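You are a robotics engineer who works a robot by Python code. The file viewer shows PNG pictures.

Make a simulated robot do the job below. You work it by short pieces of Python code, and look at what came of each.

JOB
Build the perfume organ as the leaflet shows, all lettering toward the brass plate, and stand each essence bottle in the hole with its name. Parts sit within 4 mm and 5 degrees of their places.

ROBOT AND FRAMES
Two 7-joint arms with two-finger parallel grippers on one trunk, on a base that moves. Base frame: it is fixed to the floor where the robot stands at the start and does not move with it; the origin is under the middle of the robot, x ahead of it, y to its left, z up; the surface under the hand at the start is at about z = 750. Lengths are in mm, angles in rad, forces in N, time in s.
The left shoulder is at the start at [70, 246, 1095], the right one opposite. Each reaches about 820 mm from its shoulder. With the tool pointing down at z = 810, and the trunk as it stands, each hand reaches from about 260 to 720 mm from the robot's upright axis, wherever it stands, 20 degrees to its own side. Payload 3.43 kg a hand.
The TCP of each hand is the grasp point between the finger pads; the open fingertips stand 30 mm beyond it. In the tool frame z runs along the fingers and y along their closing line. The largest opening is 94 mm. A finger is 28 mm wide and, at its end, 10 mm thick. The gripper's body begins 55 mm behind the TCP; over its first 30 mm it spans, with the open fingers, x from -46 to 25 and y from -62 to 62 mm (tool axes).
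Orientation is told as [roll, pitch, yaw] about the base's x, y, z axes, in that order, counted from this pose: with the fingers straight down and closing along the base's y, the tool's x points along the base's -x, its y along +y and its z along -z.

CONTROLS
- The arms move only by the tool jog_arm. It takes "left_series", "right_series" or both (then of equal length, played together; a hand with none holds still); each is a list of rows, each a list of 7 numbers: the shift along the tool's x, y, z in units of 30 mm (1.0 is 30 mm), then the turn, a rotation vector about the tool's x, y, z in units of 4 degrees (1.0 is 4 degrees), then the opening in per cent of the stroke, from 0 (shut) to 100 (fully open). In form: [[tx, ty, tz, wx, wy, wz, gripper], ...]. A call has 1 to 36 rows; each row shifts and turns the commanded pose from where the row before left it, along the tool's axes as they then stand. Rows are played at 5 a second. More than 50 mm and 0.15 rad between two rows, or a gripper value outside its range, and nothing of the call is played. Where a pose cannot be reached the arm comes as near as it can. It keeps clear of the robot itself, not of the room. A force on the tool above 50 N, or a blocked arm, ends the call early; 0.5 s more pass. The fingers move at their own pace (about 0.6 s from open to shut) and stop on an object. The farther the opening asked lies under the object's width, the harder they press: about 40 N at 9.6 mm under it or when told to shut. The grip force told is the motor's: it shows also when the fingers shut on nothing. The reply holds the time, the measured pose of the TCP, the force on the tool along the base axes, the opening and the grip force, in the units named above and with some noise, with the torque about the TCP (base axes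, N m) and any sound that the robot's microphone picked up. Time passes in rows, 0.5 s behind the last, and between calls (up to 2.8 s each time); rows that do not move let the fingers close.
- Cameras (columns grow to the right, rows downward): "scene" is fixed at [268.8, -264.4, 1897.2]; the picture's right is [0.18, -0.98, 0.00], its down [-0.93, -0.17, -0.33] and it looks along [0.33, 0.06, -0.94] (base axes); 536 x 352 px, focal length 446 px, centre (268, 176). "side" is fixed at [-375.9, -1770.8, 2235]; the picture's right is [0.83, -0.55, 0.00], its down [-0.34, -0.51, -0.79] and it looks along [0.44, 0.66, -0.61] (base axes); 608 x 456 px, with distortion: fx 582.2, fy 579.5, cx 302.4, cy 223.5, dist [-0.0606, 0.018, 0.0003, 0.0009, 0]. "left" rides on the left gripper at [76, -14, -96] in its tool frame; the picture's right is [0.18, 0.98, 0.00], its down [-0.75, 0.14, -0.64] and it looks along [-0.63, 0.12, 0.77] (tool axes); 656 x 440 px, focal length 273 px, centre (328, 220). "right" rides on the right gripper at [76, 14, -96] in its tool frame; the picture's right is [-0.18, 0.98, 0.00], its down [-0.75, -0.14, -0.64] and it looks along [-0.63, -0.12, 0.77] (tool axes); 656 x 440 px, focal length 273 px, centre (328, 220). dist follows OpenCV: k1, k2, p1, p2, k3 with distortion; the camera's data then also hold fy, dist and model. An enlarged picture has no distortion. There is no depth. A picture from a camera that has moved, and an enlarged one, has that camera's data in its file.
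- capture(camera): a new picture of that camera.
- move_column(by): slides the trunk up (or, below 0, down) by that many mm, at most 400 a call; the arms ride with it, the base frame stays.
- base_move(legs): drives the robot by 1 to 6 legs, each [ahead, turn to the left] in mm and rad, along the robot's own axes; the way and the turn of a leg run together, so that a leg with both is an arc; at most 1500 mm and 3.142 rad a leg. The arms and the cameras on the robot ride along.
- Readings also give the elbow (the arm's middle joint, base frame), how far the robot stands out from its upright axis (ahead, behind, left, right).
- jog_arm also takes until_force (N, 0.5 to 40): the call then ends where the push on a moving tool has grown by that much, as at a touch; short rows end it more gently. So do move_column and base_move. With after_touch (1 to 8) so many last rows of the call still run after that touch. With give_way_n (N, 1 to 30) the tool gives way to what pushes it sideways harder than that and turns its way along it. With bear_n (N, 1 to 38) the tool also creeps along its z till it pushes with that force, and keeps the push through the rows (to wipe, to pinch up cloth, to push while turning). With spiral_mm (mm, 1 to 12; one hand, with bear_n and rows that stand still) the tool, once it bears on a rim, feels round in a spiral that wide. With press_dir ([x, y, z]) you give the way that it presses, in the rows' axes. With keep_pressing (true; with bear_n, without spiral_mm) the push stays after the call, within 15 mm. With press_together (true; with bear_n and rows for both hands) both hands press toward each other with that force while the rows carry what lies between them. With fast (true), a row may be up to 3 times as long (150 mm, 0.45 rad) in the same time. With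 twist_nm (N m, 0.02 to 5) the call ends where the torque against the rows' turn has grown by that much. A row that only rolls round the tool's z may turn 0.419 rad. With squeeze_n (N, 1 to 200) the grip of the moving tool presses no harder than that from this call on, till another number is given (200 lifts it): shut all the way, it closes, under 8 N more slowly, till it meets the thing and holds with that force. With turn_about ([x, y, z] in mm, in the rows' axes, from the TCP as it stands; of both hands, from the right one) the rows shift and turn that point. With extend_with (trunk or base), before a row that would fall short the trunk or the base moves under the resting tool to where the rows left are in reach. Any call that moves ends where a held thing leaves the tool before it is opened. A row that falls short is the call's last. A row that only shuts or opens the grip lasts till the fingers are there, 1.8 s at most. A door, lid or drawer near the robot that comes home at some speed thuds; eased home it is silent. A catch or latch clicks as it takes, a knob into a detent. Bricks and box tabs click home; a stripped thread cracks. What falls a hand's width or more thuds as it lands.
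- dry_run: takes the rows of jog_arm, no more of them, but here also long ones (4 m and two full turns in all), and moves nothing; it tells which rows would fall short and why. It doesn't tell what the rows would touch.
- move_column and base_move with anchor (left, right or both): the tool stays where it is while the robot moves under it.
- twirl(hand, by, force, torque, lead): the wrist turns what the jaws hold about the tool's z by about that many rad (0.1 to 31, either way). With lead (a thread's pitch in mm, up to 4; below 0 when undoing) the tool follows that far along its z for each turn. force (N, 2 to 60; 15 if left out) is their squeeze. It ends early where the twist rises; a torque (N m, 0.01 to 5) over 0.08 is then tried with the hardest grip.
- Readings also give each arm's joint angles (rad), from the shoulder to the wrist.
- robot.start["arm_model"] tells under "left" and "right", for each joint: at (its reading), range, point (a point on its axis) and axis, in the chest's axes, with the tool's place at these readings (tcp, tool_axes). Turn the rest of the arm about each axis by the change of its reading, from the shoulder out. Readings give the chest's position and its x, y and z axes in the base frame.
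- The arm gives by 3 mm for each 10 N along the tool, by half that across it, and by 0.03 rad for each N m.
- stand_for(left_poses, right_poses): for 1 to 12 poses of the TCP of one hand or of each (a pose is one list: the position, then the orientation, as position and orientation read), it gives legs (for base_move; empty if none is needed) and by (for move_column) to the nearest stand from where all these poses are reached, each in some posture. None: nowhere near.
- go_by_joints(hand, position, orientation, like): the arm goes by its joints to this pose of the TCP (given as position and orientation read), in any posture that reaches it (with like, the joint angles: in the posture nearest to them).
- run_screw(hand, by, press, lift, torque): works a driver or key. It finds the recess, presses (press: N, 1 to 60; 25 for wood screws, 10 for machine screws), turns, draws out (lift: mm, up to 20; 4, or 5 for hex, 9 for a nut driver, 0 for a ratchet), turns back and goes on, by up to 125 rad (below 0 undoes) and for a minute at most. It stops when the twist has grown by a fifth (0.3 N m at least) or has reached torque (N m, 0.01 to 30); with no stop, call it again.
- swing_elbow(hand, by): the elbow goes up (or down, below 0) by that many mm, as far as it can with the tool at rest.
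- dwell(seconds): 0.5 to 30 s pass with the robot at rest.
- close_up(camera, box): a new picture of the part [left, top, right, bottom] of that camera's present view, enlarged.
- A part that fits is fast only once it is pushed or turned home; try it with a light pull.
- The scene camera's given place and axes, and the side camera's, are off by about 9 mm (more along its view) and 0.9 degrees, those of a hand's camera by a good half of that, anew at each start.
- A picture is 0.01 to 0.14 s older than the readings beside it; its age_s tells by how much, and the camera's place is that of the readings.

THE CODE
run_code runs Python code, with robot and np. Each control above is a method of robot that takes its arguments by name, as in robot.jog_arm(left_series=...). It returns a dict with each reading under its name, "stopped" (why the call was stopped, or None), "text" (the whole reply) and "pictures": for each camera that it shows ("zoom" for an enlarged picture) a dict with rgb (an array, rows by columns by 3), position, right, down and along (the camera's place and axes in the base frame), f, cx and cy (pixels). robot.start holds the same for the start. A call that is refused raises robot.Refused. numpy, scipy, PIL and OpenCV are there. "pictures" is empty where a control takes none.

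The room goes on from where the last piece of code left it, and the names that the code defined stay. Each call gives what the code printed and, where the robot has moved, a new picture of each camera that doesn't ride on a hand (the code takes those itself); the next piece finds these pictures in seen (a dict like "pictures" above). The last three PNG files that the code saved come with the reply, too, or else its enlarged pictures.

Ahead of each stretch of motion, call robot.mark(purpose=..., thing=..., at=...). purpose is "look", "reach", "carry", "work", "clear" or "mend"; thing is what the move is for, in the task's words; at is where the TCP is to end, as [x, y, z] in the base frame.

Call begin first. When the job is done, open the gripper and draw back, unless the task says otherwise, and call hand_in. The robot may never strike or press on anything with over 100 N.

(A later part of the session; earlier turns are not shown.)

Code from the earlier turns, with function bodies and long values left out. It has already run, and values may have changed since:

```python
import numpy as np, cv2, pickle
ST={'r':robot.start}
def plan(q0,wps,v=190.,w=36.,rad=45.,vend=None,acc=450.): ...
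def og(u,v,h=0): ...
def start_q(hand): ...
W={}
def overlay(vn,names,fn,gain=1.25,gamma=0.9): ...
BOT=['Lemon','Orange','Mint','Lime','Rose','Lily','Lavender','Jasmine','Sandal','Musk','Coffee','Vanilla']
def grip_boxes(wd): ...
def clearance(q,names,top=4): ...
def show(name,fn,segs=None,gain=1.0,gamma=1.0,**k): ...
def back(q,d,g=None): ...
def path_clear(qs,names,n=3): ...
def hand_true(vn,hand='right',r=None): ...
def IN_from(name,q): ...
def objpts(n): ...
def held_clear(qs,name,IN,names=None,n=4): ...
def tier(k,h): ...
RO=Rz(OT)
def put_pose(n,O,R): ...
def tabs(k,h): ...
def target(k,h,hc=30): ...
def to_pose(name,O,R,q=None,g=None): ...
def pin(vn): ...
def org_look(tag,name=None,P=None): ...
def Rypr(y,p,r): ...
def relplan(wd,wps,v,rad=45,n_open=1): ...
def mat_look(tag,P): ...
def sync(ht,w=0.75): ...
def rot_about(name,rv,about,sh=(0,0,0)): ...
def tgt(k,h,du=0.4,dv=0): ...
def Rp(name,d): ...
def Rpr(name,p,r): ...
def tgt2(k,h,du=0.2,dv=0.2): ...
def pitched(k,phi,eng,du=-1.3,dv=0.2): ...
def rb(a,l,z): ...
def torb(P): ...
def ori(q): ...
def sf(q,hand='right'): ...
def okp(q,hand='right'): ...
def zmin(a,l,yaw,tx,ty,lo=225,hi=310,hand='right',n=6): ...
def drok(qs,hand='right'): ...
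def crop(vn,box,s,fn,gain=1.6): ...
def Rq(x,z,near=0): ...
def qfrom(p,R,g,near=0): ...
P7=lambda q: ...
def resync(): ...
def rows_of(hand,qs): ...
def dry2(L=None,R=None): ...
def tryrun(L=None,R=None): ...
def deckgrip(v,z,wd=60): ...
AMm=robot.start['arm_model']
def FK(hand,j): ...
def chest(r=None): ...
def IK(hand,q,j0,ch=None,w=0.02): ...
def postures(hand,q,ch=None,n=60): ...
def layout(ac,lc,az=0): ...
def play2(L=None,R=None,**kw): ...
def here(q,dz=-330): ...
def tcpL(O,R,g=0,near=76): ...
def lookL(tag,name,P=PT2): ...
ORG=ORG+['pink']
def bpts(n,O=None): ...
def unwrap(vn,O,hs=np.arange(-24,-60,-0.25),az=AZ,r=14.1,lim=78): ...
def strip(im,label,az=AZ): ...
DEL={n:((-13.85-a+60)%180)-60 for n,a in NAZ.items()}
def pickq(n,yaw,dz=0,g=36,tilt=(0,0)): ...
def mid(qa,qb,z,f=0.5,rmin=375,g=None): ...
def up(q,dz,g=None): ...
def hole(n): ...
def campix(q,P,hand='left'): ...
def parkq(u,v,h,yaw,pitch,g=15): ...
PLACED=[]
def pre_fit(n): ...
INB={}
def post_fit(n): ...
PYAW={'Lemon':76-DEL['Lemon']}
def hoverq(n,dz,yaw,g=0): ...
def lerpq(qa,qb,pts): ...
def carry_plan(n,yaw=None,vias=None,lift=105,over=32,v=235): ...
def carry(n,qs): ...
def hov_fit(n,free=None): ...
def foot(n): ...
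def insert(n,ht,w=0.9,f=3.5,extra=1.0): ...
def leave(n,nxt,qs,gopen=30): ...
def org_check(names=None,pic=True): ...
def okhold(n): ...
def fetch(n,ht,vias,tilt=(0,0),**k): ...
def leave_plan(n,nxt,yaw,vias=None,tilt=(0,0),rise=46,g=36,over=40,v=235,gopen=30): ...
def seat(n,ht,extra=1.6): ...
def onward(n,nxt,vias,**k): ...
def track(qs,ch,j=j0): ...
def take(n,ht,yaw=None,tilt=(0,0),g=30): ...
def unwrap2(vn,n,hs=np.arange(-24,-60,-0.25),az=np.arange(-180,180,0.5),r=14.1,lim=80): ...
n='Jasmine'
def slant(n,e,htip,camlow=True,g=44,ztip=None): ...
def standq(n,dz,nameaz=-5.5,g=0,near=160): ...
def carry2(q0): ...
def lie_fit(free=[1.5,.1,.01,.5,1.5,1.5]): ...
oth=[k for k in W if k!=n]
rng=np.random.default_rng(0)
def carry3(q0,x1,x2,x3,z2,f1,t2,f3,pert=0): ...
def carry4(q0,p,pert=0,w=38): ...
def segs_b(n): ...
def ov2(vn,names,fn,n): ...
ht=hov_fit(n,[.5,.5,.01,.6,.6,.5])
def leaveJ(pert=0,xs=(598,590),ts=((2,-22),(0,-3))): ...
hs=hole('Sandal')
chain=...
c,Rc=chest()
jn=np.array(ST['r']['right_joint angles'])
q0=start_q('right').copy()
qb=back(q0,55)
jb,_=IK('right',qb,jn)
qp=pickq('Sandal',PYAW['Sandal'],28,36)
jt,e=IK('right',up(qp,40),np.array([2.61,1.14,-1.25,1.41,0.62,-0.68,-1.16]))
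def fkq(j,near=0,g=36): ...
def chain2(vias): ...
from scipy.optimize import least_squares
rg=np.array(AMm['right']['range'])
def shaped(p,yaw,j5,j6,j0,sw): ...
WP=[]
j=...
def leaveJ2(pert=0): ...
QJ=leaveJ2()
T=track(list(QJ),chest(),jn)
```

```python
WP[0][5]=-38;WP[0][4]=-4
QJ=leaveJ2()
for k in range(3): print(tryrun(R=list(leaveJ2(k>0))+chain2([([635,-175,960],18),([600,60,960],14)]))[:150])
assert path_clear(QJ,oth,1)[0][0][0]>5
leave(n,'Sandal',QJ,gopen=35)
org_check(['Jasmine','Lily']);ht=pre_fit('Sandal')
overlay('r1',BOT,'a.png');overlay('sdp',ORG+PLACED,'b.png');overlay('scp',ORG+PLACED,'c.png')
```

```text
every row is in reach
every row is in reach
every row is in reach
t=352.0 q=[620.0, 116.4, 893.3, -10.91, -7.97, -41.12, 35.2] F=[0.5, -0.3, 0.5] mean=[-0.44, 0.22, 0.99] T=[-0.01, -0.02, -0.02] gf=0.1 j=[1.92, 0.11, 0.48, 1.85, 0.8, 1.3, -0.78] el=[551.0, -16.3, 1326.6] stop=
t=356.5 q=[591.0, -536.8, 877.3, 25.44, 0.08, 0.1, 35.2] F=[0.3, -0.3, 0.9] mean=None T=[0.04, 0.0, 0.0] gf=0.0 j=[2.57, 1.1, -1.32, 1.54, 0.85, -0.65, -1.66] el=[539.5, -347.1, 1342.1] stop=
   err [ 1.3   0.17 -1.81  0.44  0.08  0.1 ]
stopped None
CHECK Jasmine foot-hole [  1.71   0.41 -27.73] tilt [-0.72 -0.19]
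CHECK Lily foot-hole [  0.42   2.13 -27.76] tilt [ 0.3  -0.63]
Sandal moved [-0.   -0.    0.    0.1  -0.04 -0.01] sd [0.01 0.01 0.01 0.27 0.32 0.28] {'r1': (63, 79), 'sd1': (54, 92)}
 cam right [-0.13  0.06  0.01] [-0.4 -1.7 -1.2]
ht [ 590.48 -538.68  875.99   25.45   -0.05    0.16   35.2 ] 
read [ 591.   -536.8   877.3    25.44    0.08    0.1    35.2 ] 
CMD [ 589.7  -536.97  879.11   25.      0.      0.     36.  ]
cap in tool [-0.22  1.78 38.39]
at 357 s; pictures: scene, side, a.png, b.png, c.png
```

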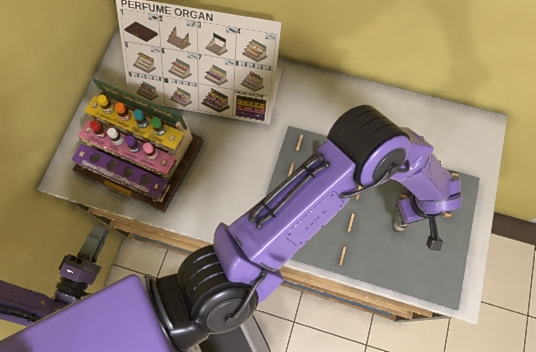

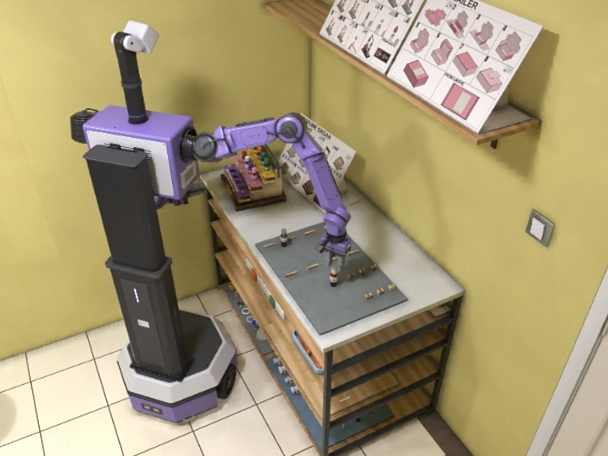

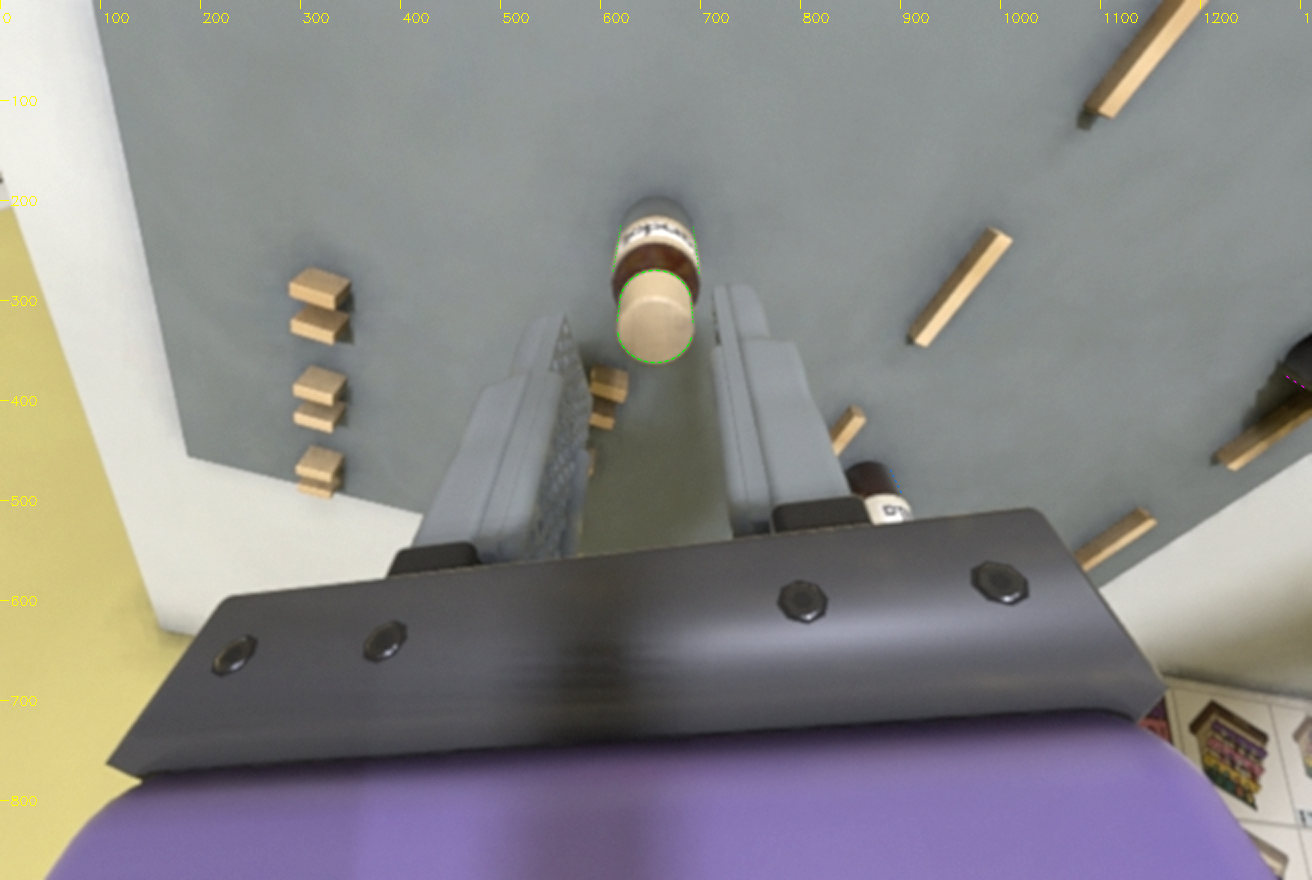

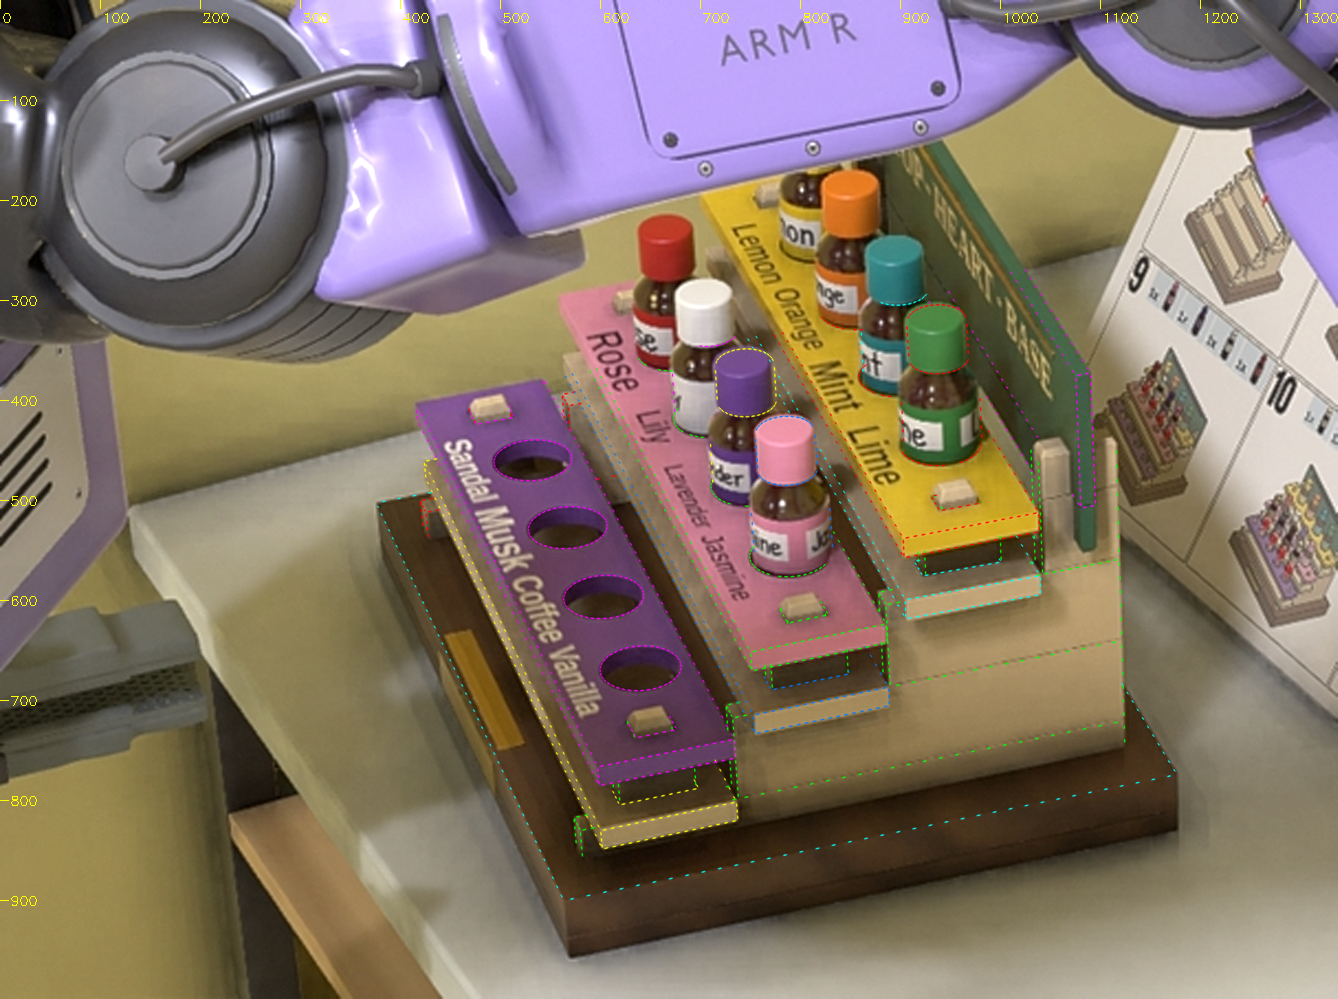

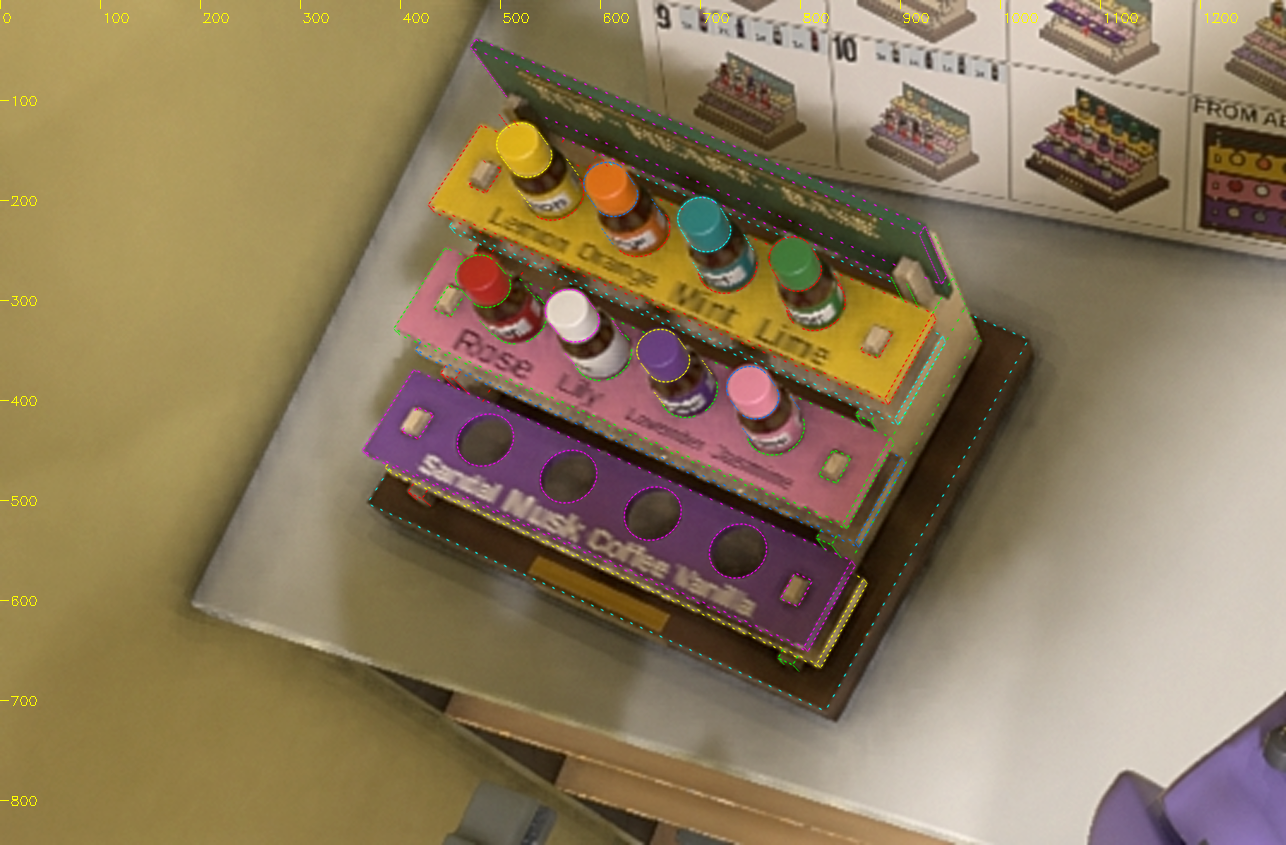

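```python
n='Sandal'
take(n,ht)
ht=post_fit(n);assert okhold(n)
sync(ht,0.8)
for vias in ([[628,-175,965],[580,85,972]],[[635,-175,965],[610,-10,972],[578,105,968]],[[620,-100,968],[575,90,968]]):
    qs=carry_plan(n,vias=vias,lift=85)
    print(held_clear(qs[4:-3],n,INB[n],n=4))
```

```text
t=357.9 q=[590.8, -536.8, 854.0, 24.92, 0.19, 0.28, 30.1] F=[0.6, 0.2, -0.9] mean=None T=[-0.03, 0.02, 0.01] gf=0.1 j=[2.54, 1.16, -1.26, 1.5, 0.82, -0.61, -1.65] el=[536.0, -356.0, 1321.0] stop=
   err [ 0.99  0.21  2.9  -0.08  0.19  0.28]
t=358.7 q=[590.9, -536.9, 854.5, 24.92, 0.14, 0.38, 19.4] F=[0.0, -0.2, -0.5] mean=[-0.13, 0.03, 0.03] T=[0.01, 0.03, -0.01] gf=40.2 j=[2.54, 1.16, -1.26, 1.5, 0.82, -0.61, -1.65] el=[534.6, -358.5, 1322.6] stop=
Sandal moved [ 0.41  0.41 -0.    0.76 -0.49  0.01] sd [0.62 0.68 0.01 0.36 0.4  0.19] {'r1': (32, 68), 'sd1': (36, 80)}
 cam right [-0.01  0.03 -0.01] [-0.2 -0.2 -0.5]
ht [ 590.68 -537.18  854.     24.92    0.13    0.41   19.4 ] 
read [ 590.9  -536.9   854.5    24.92    0.14    0.38   19.4 ] 
CMD [ 589.81 -537.01  851.1    25.      0.      0.      0.  ]
cap in tool [ 0.15 -0.34 16.39] axis in tool (deg) [-0.12  0.26] world tilt [ 0.41 -0.41]
22 rows; hand [((29.4, 'Rose', 'tip-'), 18), ((31.4, 'Rose', 'tip-'), 17), ((38.3, 'Lavender', 'tip-'), 14)] 
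held [(10.0, 'purple', 17), (12.7, 'pink', 17), (12.8, 'S2', 17), (19.6, 'CL', 17), (23.7, 'CR', 11), (26.1, 'Jasmine', 12)]
right hand would fall short: row 16 (row 16: the arm would meet the robot's body; short by 10.0 mm and 0.0 rad; another posture of the arm reaches the last pose; with extend_with the robot looks for a place from which the rows are in reach)
[(13.6, 'pink', 14), (23.7, 'CR', 11), (26.1, 'Jasmine', 12), (29.0, 'Lavender', 13)]
22 rows; hand [((29.4, 'Rose', 'tip-'), 18), ((31.4, 'Rose', 'tip-'), 17), ((39.9, 'Jasmine', 'tip-'), 13)] 
held [(10.0, 'purple', 17), (12.7, 'pink', 17), (12.8, 'S2', 17), (19.6, 'CL', 17), (20.2, 'CR', 11), (28.8, 'Jasmine', 12)]
right hand would fall short: row 17 (row 17: the arm would meet the robot's body; short by 47.0 mm and 0.017 rad; another posture of the arm reaches the last pose; with extend_with the robot looks for a place from which the rows are in reach)
[(15.3, 'pink', 14), (20.2, 'CR', 11), (28.8, 'Jasmine', 12), (32.5, 'Lavender', 13)]
22 rows; hand [((29.4, 'Rose', 'tip-'), 18), ((31.4, 'Rose', 'tip-'), 17), ((39.8, 'Lavender', 'tip-'), 14)] 
held [(10.0, 'purple', 17), (12.7, 'pink', 17), (12.8, 'S2', 17), (19.6, 'CL', 17), (24.7, 'CR', 11), (28.9, 'Rose', 17)]
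right hand would fall short: row 16 (row 16: the arm would meet the robot's body; short by 19.0 mm and 0.0 rad; another posture of the arm reaches the last pose; with extend_with the robot looks for a place from which the rows are in reach)
[(14.2, 'pink', 11), (24.7, 'CR', 11), (30.6, 'Jasmine', 12), (32.4, 'Lavender', 13)]
at 359 s; pictures: scene, side, 1491_zoom.png, 1493_zoom.png
```

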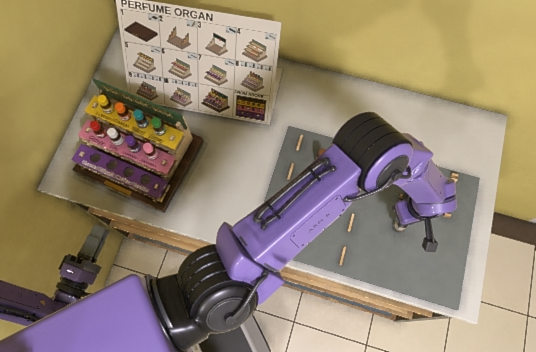

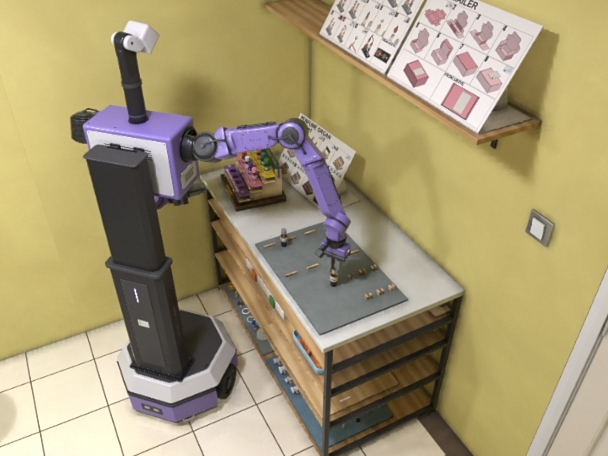

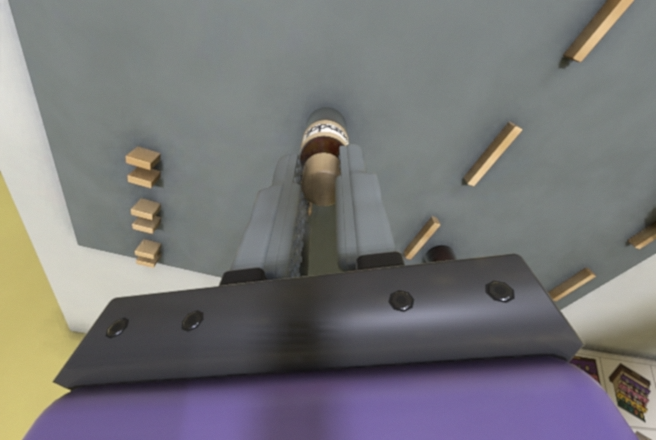

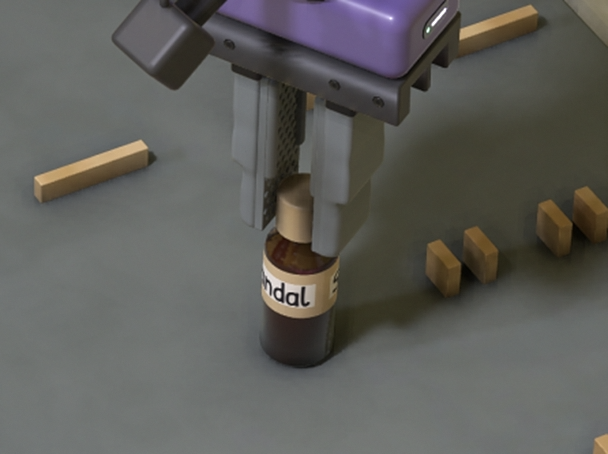

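```python
def cplan(n,vias,lift=85,v=235,v2=None,over=32,yaw=None,pert=0,split=-1):
    yaw=start_q('right')[3]+DEL[n] if yaw is None else yaw
    q0=start_q('right');qh=hoverq(n,10,yaw)
    a=up(q0,lift);b=up(qh,over-10);b[:2]+=(RO@[-4,-8,0])[:2]
    wps=[a]+lerpq(a,b,vias)+[b,qh]
    if pert: wps=[w_+np.r_[rng.normal(0,2,3),rng.normal(0,1,3),0] for w_ in wps]
    return plan(q0,wps,v=v,w=38,rad=45)
for vias in ([[628,-175,965],[580,85,972]],[[600,-175,965],[570,60,962]],[[660,-175,965],[600,50,985]],[[628,-175,965],[570,85,950]]):
    for v in (235,190,150):
        qs=cplan(n,vias,v=v);t=tryrun(R=qs)
        print(vias,v,len(qs),t[:110], '' if 'every' in t else np.array(qs)[int(t.split('row ')[1].split()[0].strip(','))-1][:3].round(0))
```

```text
[[628, -175, 965], [580, 85, 972]] 235 22 right hand would fall short: row 16 (row 16: the arm would meet the robot's body; short by 10.0 mm and 0.0 rad [584.  72. 971.]
[[628, -175, 965], [580, 85, 972]] 190 26 every row is in reach 
[[628, -175, 965], [580, 85, 972]] 150 32 every row is in reach 
[[600, -175, 965], [570, 60, 962]] 235 22 right hand would fall short: row 16 (row 16: the arm would meet the robot's body; short by 31.0 mm and 0.017 r [575.  73. 961.]
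[[600, -175, 965], [570, 60, 962]] 190 26 every row is in reach 
[[600, -175, 965], [570, 60, 962]] 150 32 right hand would fall short: row 25 (row 25: the arm would meet the robot's body; short by 20.0 mm and 0.0 rad [580. 108. 959.]
[[660, -175, 965], [600, 50, 985]] 235 22 every row is in reach 
[[660, -175, 965], [600, 50, 985]] 190 27 every row is in reach 
[[660, -175, 965], [600, 50, 985]] 150 33 every row is in reach 
[[628, -175, 965], [570, 85, 950]] 235 22 right hand would fall short: row 16 (row 16: the arm would meet the robot's body; short by 10.0 mm and 0.0 rad [575.  72. 951.]
[[628, -175, 965], [570, 85, 950]] 190 26 every row is in reach 
[[628, -175, 965], [570, 85, 950]] 150 32 right hand would fall short: row 24 (row 24: the arm would meet the robot's body; short by 9.0 mm and 0.0 rad; [575.  77. 951.]
at 359 s; pictures: scene, side
```

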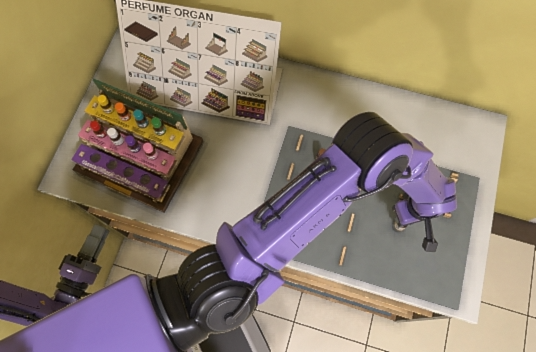

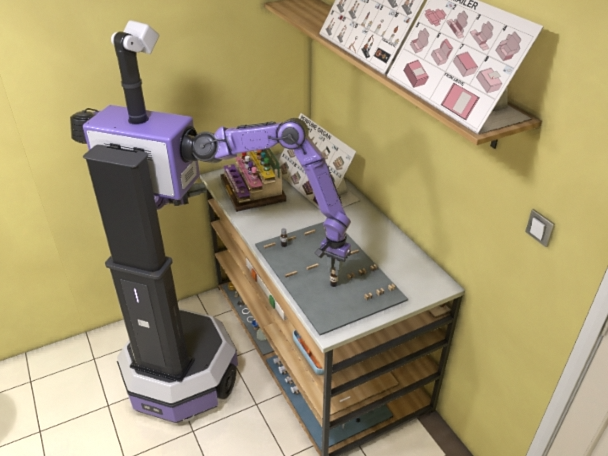

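```python
CAND=[([[660,-175,965],[606,25,985],[584,125,975]],215),([[670,-175,965],[600,50,985],[585,140,970]],200),([[650,-175,965],[592,60,985],[584,135,972]],190),([[665,-150,970],[588,100,980]],200)]
for vias,v in CAND:
    qs=cplan(n,vias,v=v)
    print(vias,v,len(qs),held_clear(qs[4:-3],n,INB[n],n=4),['ok' if 'every' in tryrun(R=cplan(n,vias,v=v,pert=k>0)) else 'X' for k in range(6)])
```

```text
[[660, -175, 965], [606, 25, 985], [584, 125, 975]] 215 24 [(15.7, 'pink', 16), (23.7, 'CR', 13), (26.1, 'Jasmine', 14), (30.3, 'Lavender', 15)] ['ok', 'ok', 'X', 'ok', 'ok', 'ok']
[[670, -175, 965], [600, 50, 985], [585, 140, 970]] 200 26 [(16.0, 'pink', 18), (22.2, 'Jasmine', 15), (23.7, 'CR', 14), (31.8, 'Lavender', 17)] ['ok', 'ok', 'ok', 'ok', 'ok', 'ok']
[[650, -175, 965], [592, 60, 985], [584, 135, 972]] 190 27 [(16.1, 'pink', 19), (25.3, 'Jasmine', 16), (25.8, 'CR', 15), (32.2, 'Lavender', 18)] ['X', 'X', 'X', 'ok', 'X', 'ok']
[[665, -150, 970], [588, 100, 980]] 200 26 [(13.3, 'pink', 18), (20.7, 'Jasmine', 15), (21.0, 'CR', 14), (26.1, 'Lavender', 17)] ['ok', 'ok', 'ok', 'ok', 'ok', 'ok']
at 359 s; pictures: scene, side
```

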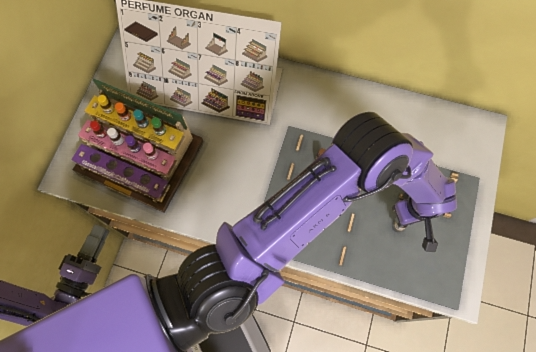

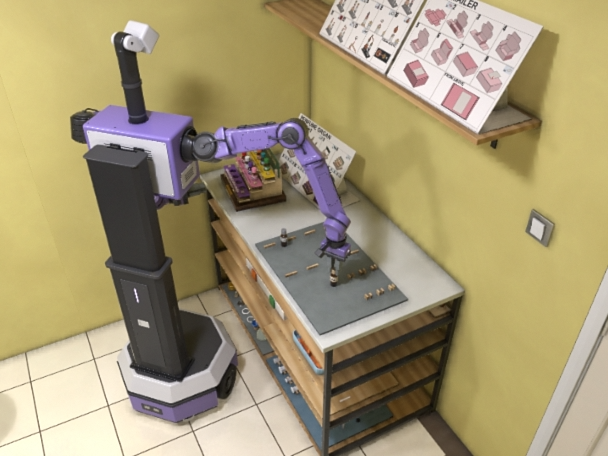

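```python
qs=cplan(n,CAND[1][0],v=200)
print(held_clear(qs[2:],n,INB[n],n=7))
r=carry(n,qs)
if not r['stopped']:
    ht=hov_fit(n)
    overlay('r2',ORG+PLACED+[n],'a.png');overlay('sd1',ORG+PLACED+[n],'b.png')
    INB[n]=IN_from(n,ht);print(clearance(hoverq(n,-27.5,start_q('right')[3],30),[k for k in W if k!=n],3))
```

```text
[(10.0, 'purple', 23), (12.7, 'pink', 23), (12.8, 'S2', 23), (19.6, 'CL', 23), (22.2, 'Jasmine', 17), (23.7, 'CR', 16), (28.9, 'Rose', 23)]
t=364.3 q=[617.4, 276.0, 928.8, 11.11, -0.24, -0.28, 19.4] F=[0.5, 0.0, 0.1] mean=None T=[-0.04, -0.01, 0.0] gf=40.3 j=[1.94, -0.24, 0.2, 1.14, 0.1, -0.94, 1.12] el=[486.0, 51.0, 1330.2] stop=
   err [-0.6   1.73  0.63  0.03  0.04 -0.34]
stopped None
purple moved [ 0.03  0.02  0.01 -0.29 -0.21  0.12] sd [0.04 0.08 0.04 0.05 0.1  0.07] {'r1': (274, 80), 'r2': (134, 77), 'l1': (279, 84), 'sd1': (322, 89)}
 cam left [-0.11 -0.17 -0.21] [ 1.4  0.8 -0.4]
 cam right [-0.   -0.02 -0.02] [ 2.1  1.2 -1.6]
from hand: foot-hole [1.66 3.57 8.93]
Sandal moved [ 0.04  0.8   0.   -0.03  0.03  0.41] sd [0.28 0.32 0.01 0.29 0.27 0.39] {'r1': (35, 71), 'r2': (28, 89), 'l1': (6, 33), 'sd1': (27, 59)}
fitted: foot-hole [0.52 3.66 9.35] tilt [ 0.45 -0.16]
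ht [619.5  277.16 927.26  11.09  -0.24  -0.3   19.4 ] 
read [617.4  276.   928.8   11.11  -0.24  -0.28  19.4 ] 
CMD [618.   274.27 928.17  11.08  -0.27   0.06   0.  ]
[(4.7, 'pink', 'tip-'), (20.5, 'pink', 'tip+'), (22.6, 'Rose', 'fin-')]
at 364 s; pictures: scene, side, a.png, b.png
```

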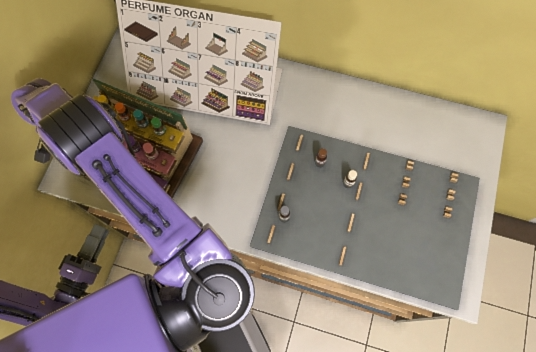

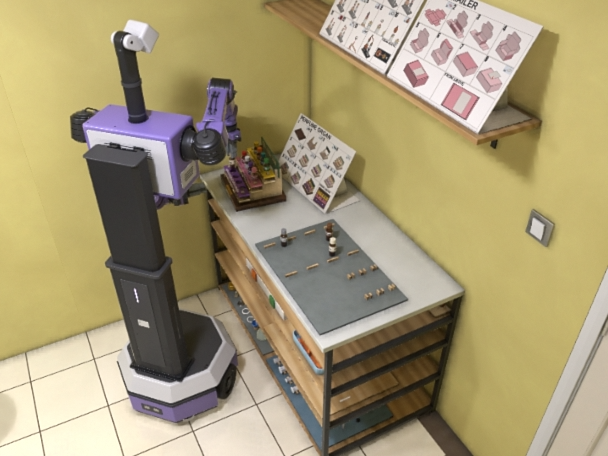

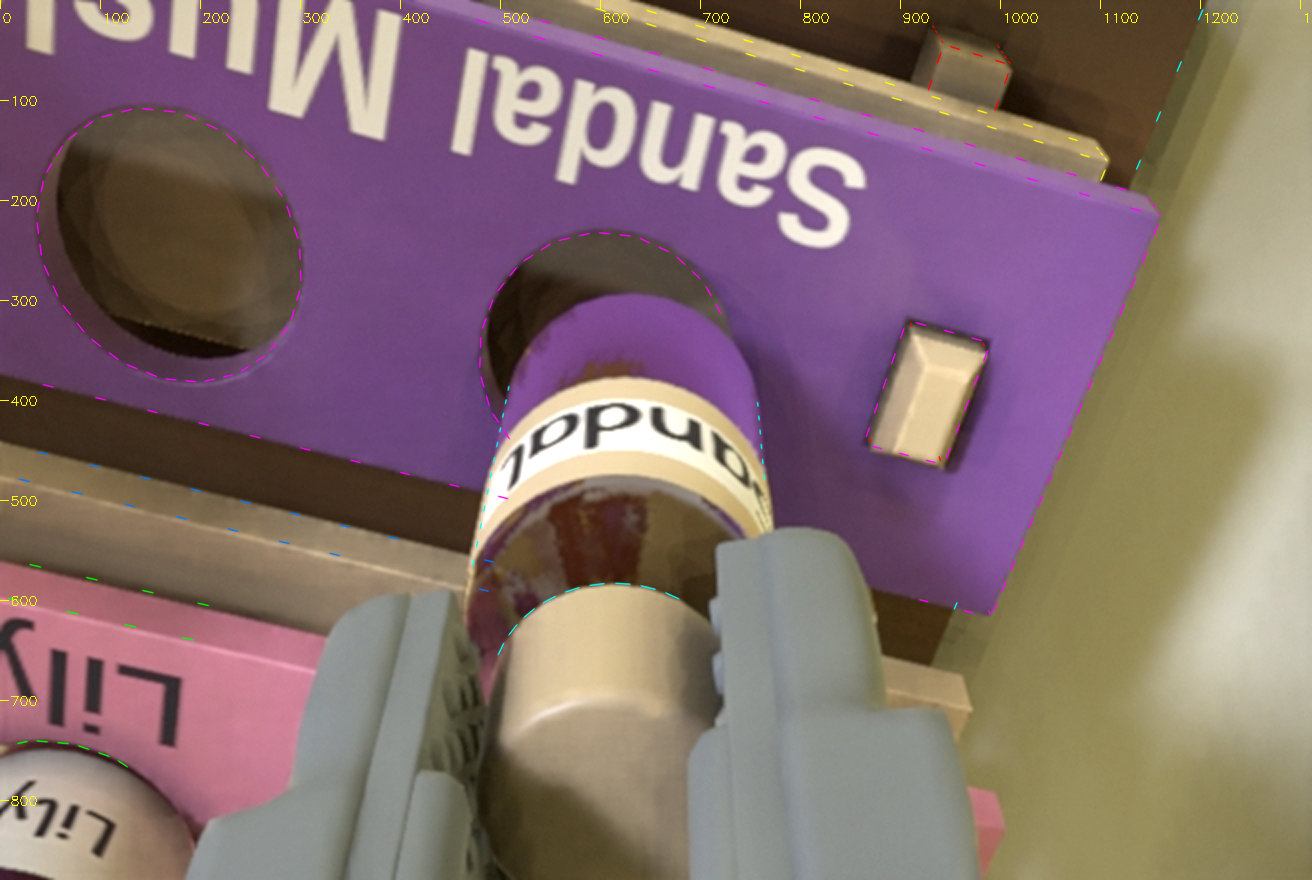

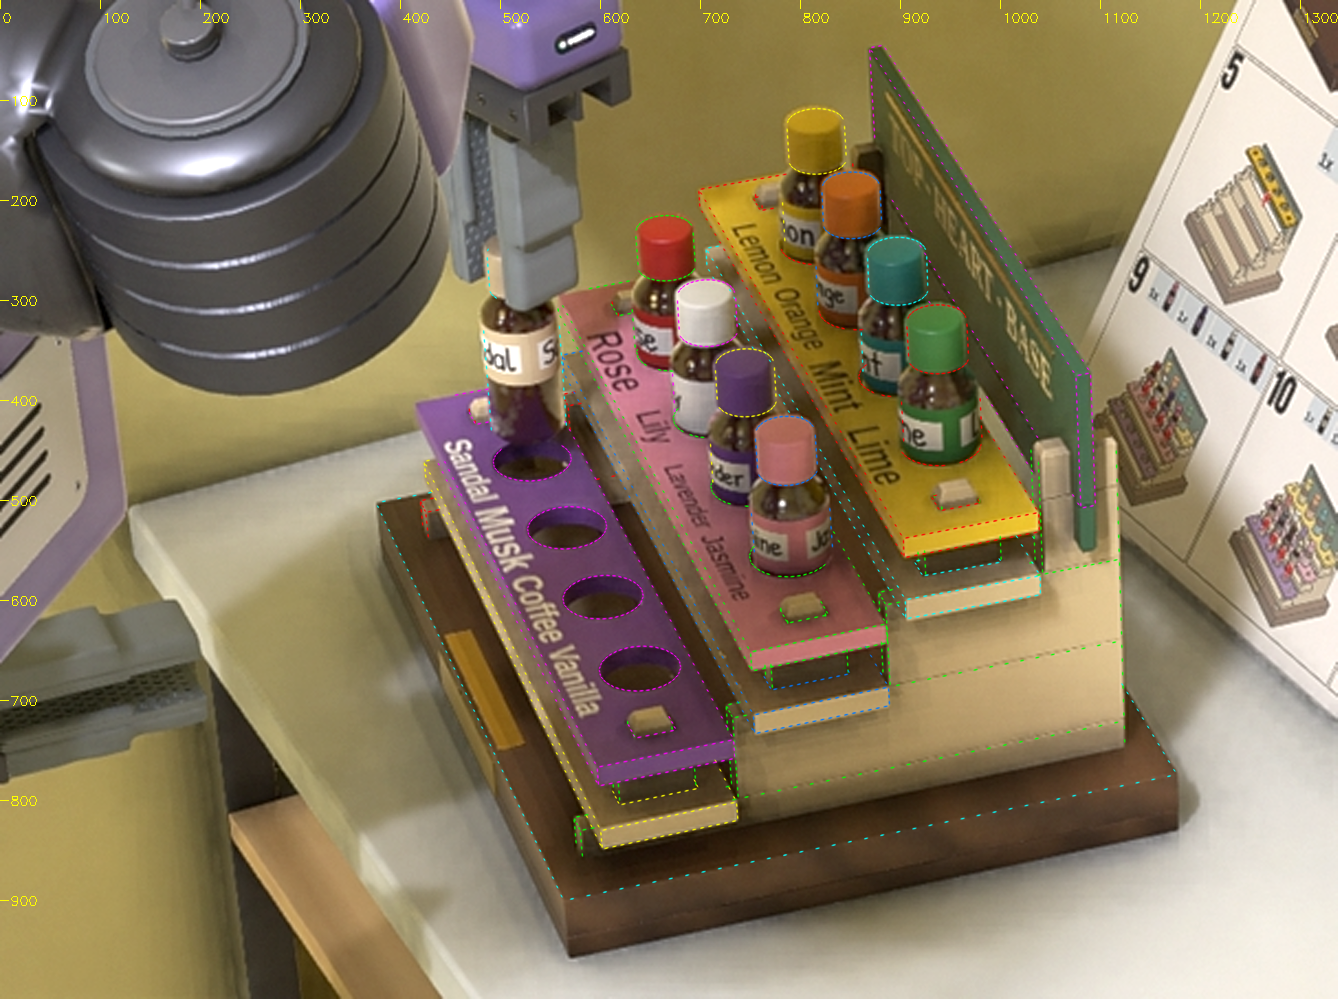

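```python
PYAW['Musk']=5-DEL['Musk']
ok,ht=seat(n,ht)
if ok:
    qs=leave_plan(n,'Musk',PYAW['Musk'],vias=[[582,110,945],[600,-100,935]],over=30);print(np.array(qs).round(0)[:,:4])
```

```text
t=366.5 q=[616.6, 273.4, 890.6, 11.28, -0.76, -0.85, 19.4] F=[-1.1, -0.2, -1.0] mean=None T=[-0.02, -0.03, -0.01] gf=39.8 j=[1.85, -0.26, 0.16, 1.09, 0.08, -0.88, 1.11] el=[488.1, 59.3, 1303.1] stop=
   err [-0.86 -0.77  0.58  0.19 -0.26 -0.15]
stopped None
purple moved [-0.    0.01 -0.01  0.07  0.06 -0.06] sd [0.04 0.08 0.04 0.06 0.1  0.07] {'r1': (255, 86), 'r2': (124, 79), 'l1': (244, 87), 'sd1': (308, 89)}
 cam right [ 0.14 -0.01 -0.05] [ 0.9  0.5 -0.8]
 cam left [-0.16 -0.33 -0.19] [ 2.1  0.6 -1.4]
from hand: foot-hole [  0.29  -0.24 -28.06]
Sandal moved [-0.34  0.17  0.   -0.02 -0.08  0.24] sd [0.47 0.53 0.01 0.31 0.3  0.42] {'r1': (23, 60), 'r2': (15, 93), 'l1': (7, 57), 'sd1': (19, 26)}
fitted: foot-hole [  0.04  -0.79 -27.82] tilt [-0.02  0.43]
ht [617.5  274.11 889.79  11.23  -0.63  -0.87  19.4 ] 
read [616.6  273.4  890.6   11.28  -0.76  -0.85  19.4 ] 
CMD [617.46 274.17 890.02  11.09  -0.5   -0.7    0.  ]
SEATED
16 rows; hand [((11.2, 'pink', 'tip-'), 0), ((13.7, 'Musk', 'tip+'), 15), ((21.0, 'Musk', 'tip+'), 14), ((25.6, 'Lily', 'tip-'), 2)] own [((4.1, 'Sandal', 'tip-'), 0), ((18.5, 'Sandal', 'tip+'), 1), ((33.3, 'Sandal', 'tip+'), 2)]
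every row is in reach
[[ 617.  274.  898.   11.]
 [ 617.  274.  922.   11.]
 [ 610.  242.  938.    7.]
 [ 601.  198.  940.    0.]
 [ 592.  155.  943.   -6.]
 [ 584.  111.  944.  -12.]
 [ 586.   66.  943.  -18.]
 [ 590.   22.  941.  -24.]
 [ 593.  -22.  939.  -31.]
 [ 597.  -67.  937.  -37.]
 [ 597. -111.  933.  -43.]
 [ 586. -153.  925.  -49.]
 [ 575. -196.  918.  -55.]
 [ 565. -233.  909.  -61.]
 [ 563. -242.  887.  -62.]
 [ 563. -242.  879.  -62.]]
at 367 s; pictures: scene, side, a.png
```

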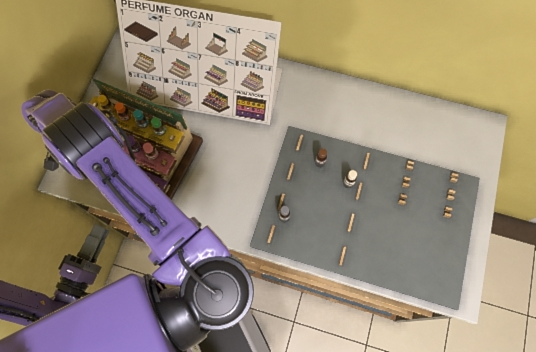

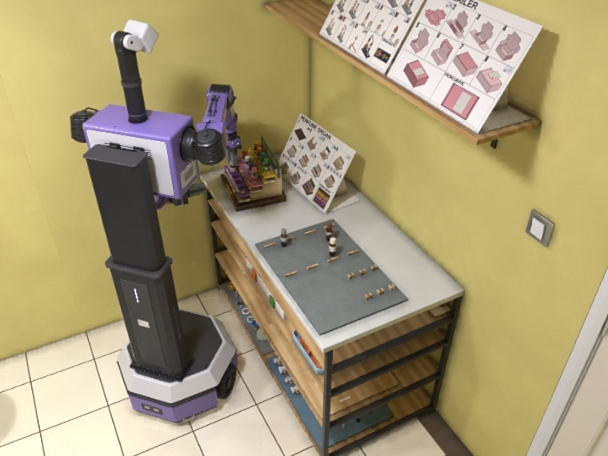

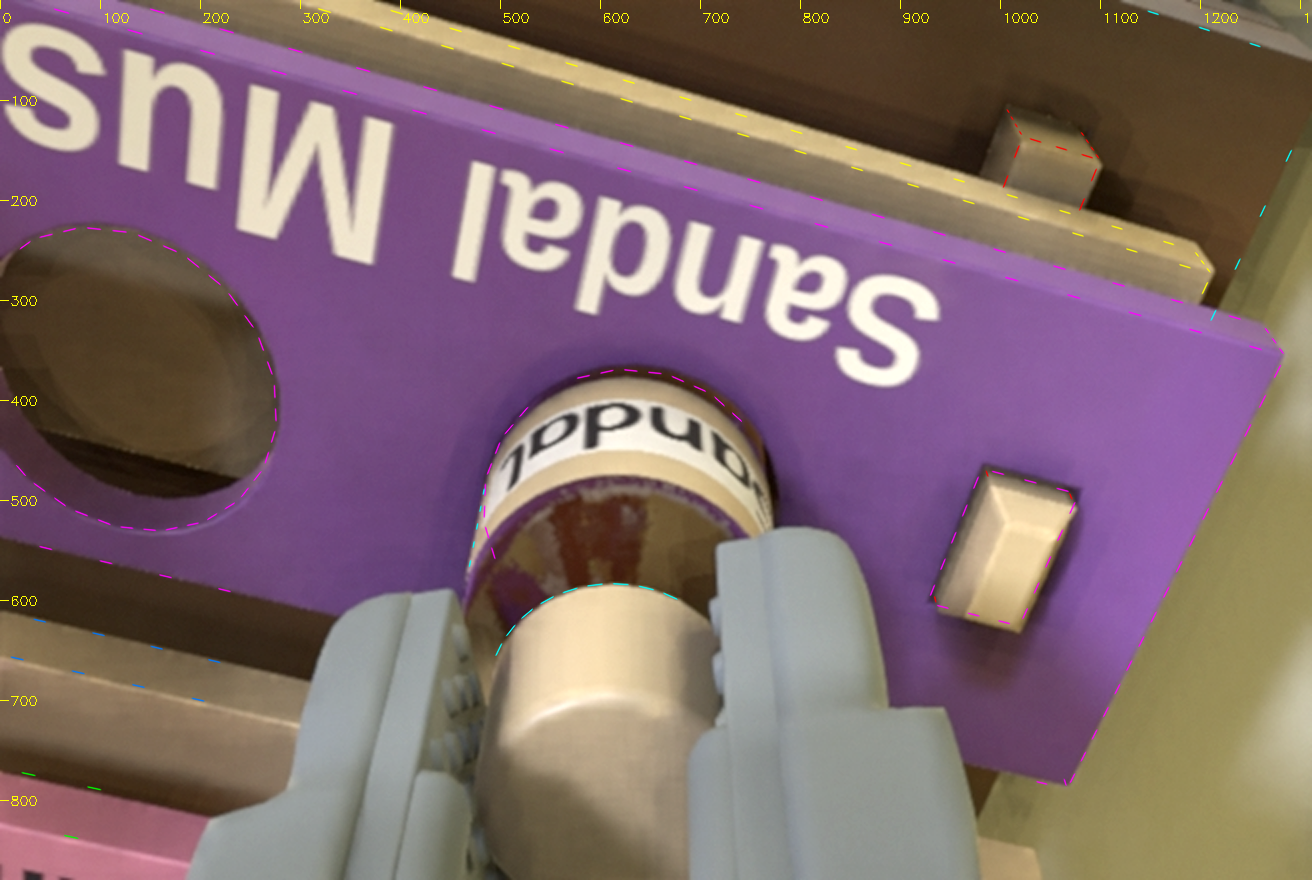

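```python
leave(n,'Musk',qs);org_check();ht=pre_fit('Musk')
overlay('r1',BOT,'a.png');overlay('scp',ORG+PLACED,'b.png')
```

```text
t=367.1 q=[616.5, 273.6, 890.4, 11.28, -0.76, -0.85, 30.6] F=[-0.2, 0.1, -0.7] mean=[0.26, 0.21, -0.01] T=[0.02, 0.01, -0.01] gf=0.1 j=[1.85, -0.26, 0.16, 1.09, 0.08, -0.88, 1.11] el=[488.1, 59.3, 1303.1] stop=
t=370.7 q=[561.9, -245.7, 879.1, -62.28, -0.0, 0.13, 35.5] F=[-1.1, 0.2, 0.2] mean=None T=[0.0, -0.04, 0.02] gf=0.0 j=[2.48, 0.7, -0.7, 2.3, -0.05, 0.1, 0.81] el=[560.7, -242.2, 1404.5] stop=
   err [-1.07 -3.9  -0.09 -0.13 -0.    0.13]
stopped None
CHECK Sandal foot-hole [ -0.04  -0.61 -27.14] tilt [0.17 0.37]
Musk moved [-0.   -0.   -0.   -0.36 -0.21 -0.07] sd [0.01 0.01 0.01 0.26 0.39 0.27] {'r1': (54, 72), 'sd1': (45, 95)}
 cam right [ 0.03  0.03 -0.01] [-1.1  0.1 -0.2]
ht [ 560.72 -245.58  878.86  -62.29    0.02    0.16   35.5 ] 
read [ 561.9  -245.7   879.1   -62.28   -0.      0.13   35.5 ] 
CMD [ 562.97 -241.8   879.19  -62.15    0.      0.     36.  ]
cap in tool [ 2.22  3.43 41.24]
at 371 s; pictures: scene, side, a.png, b.png
```

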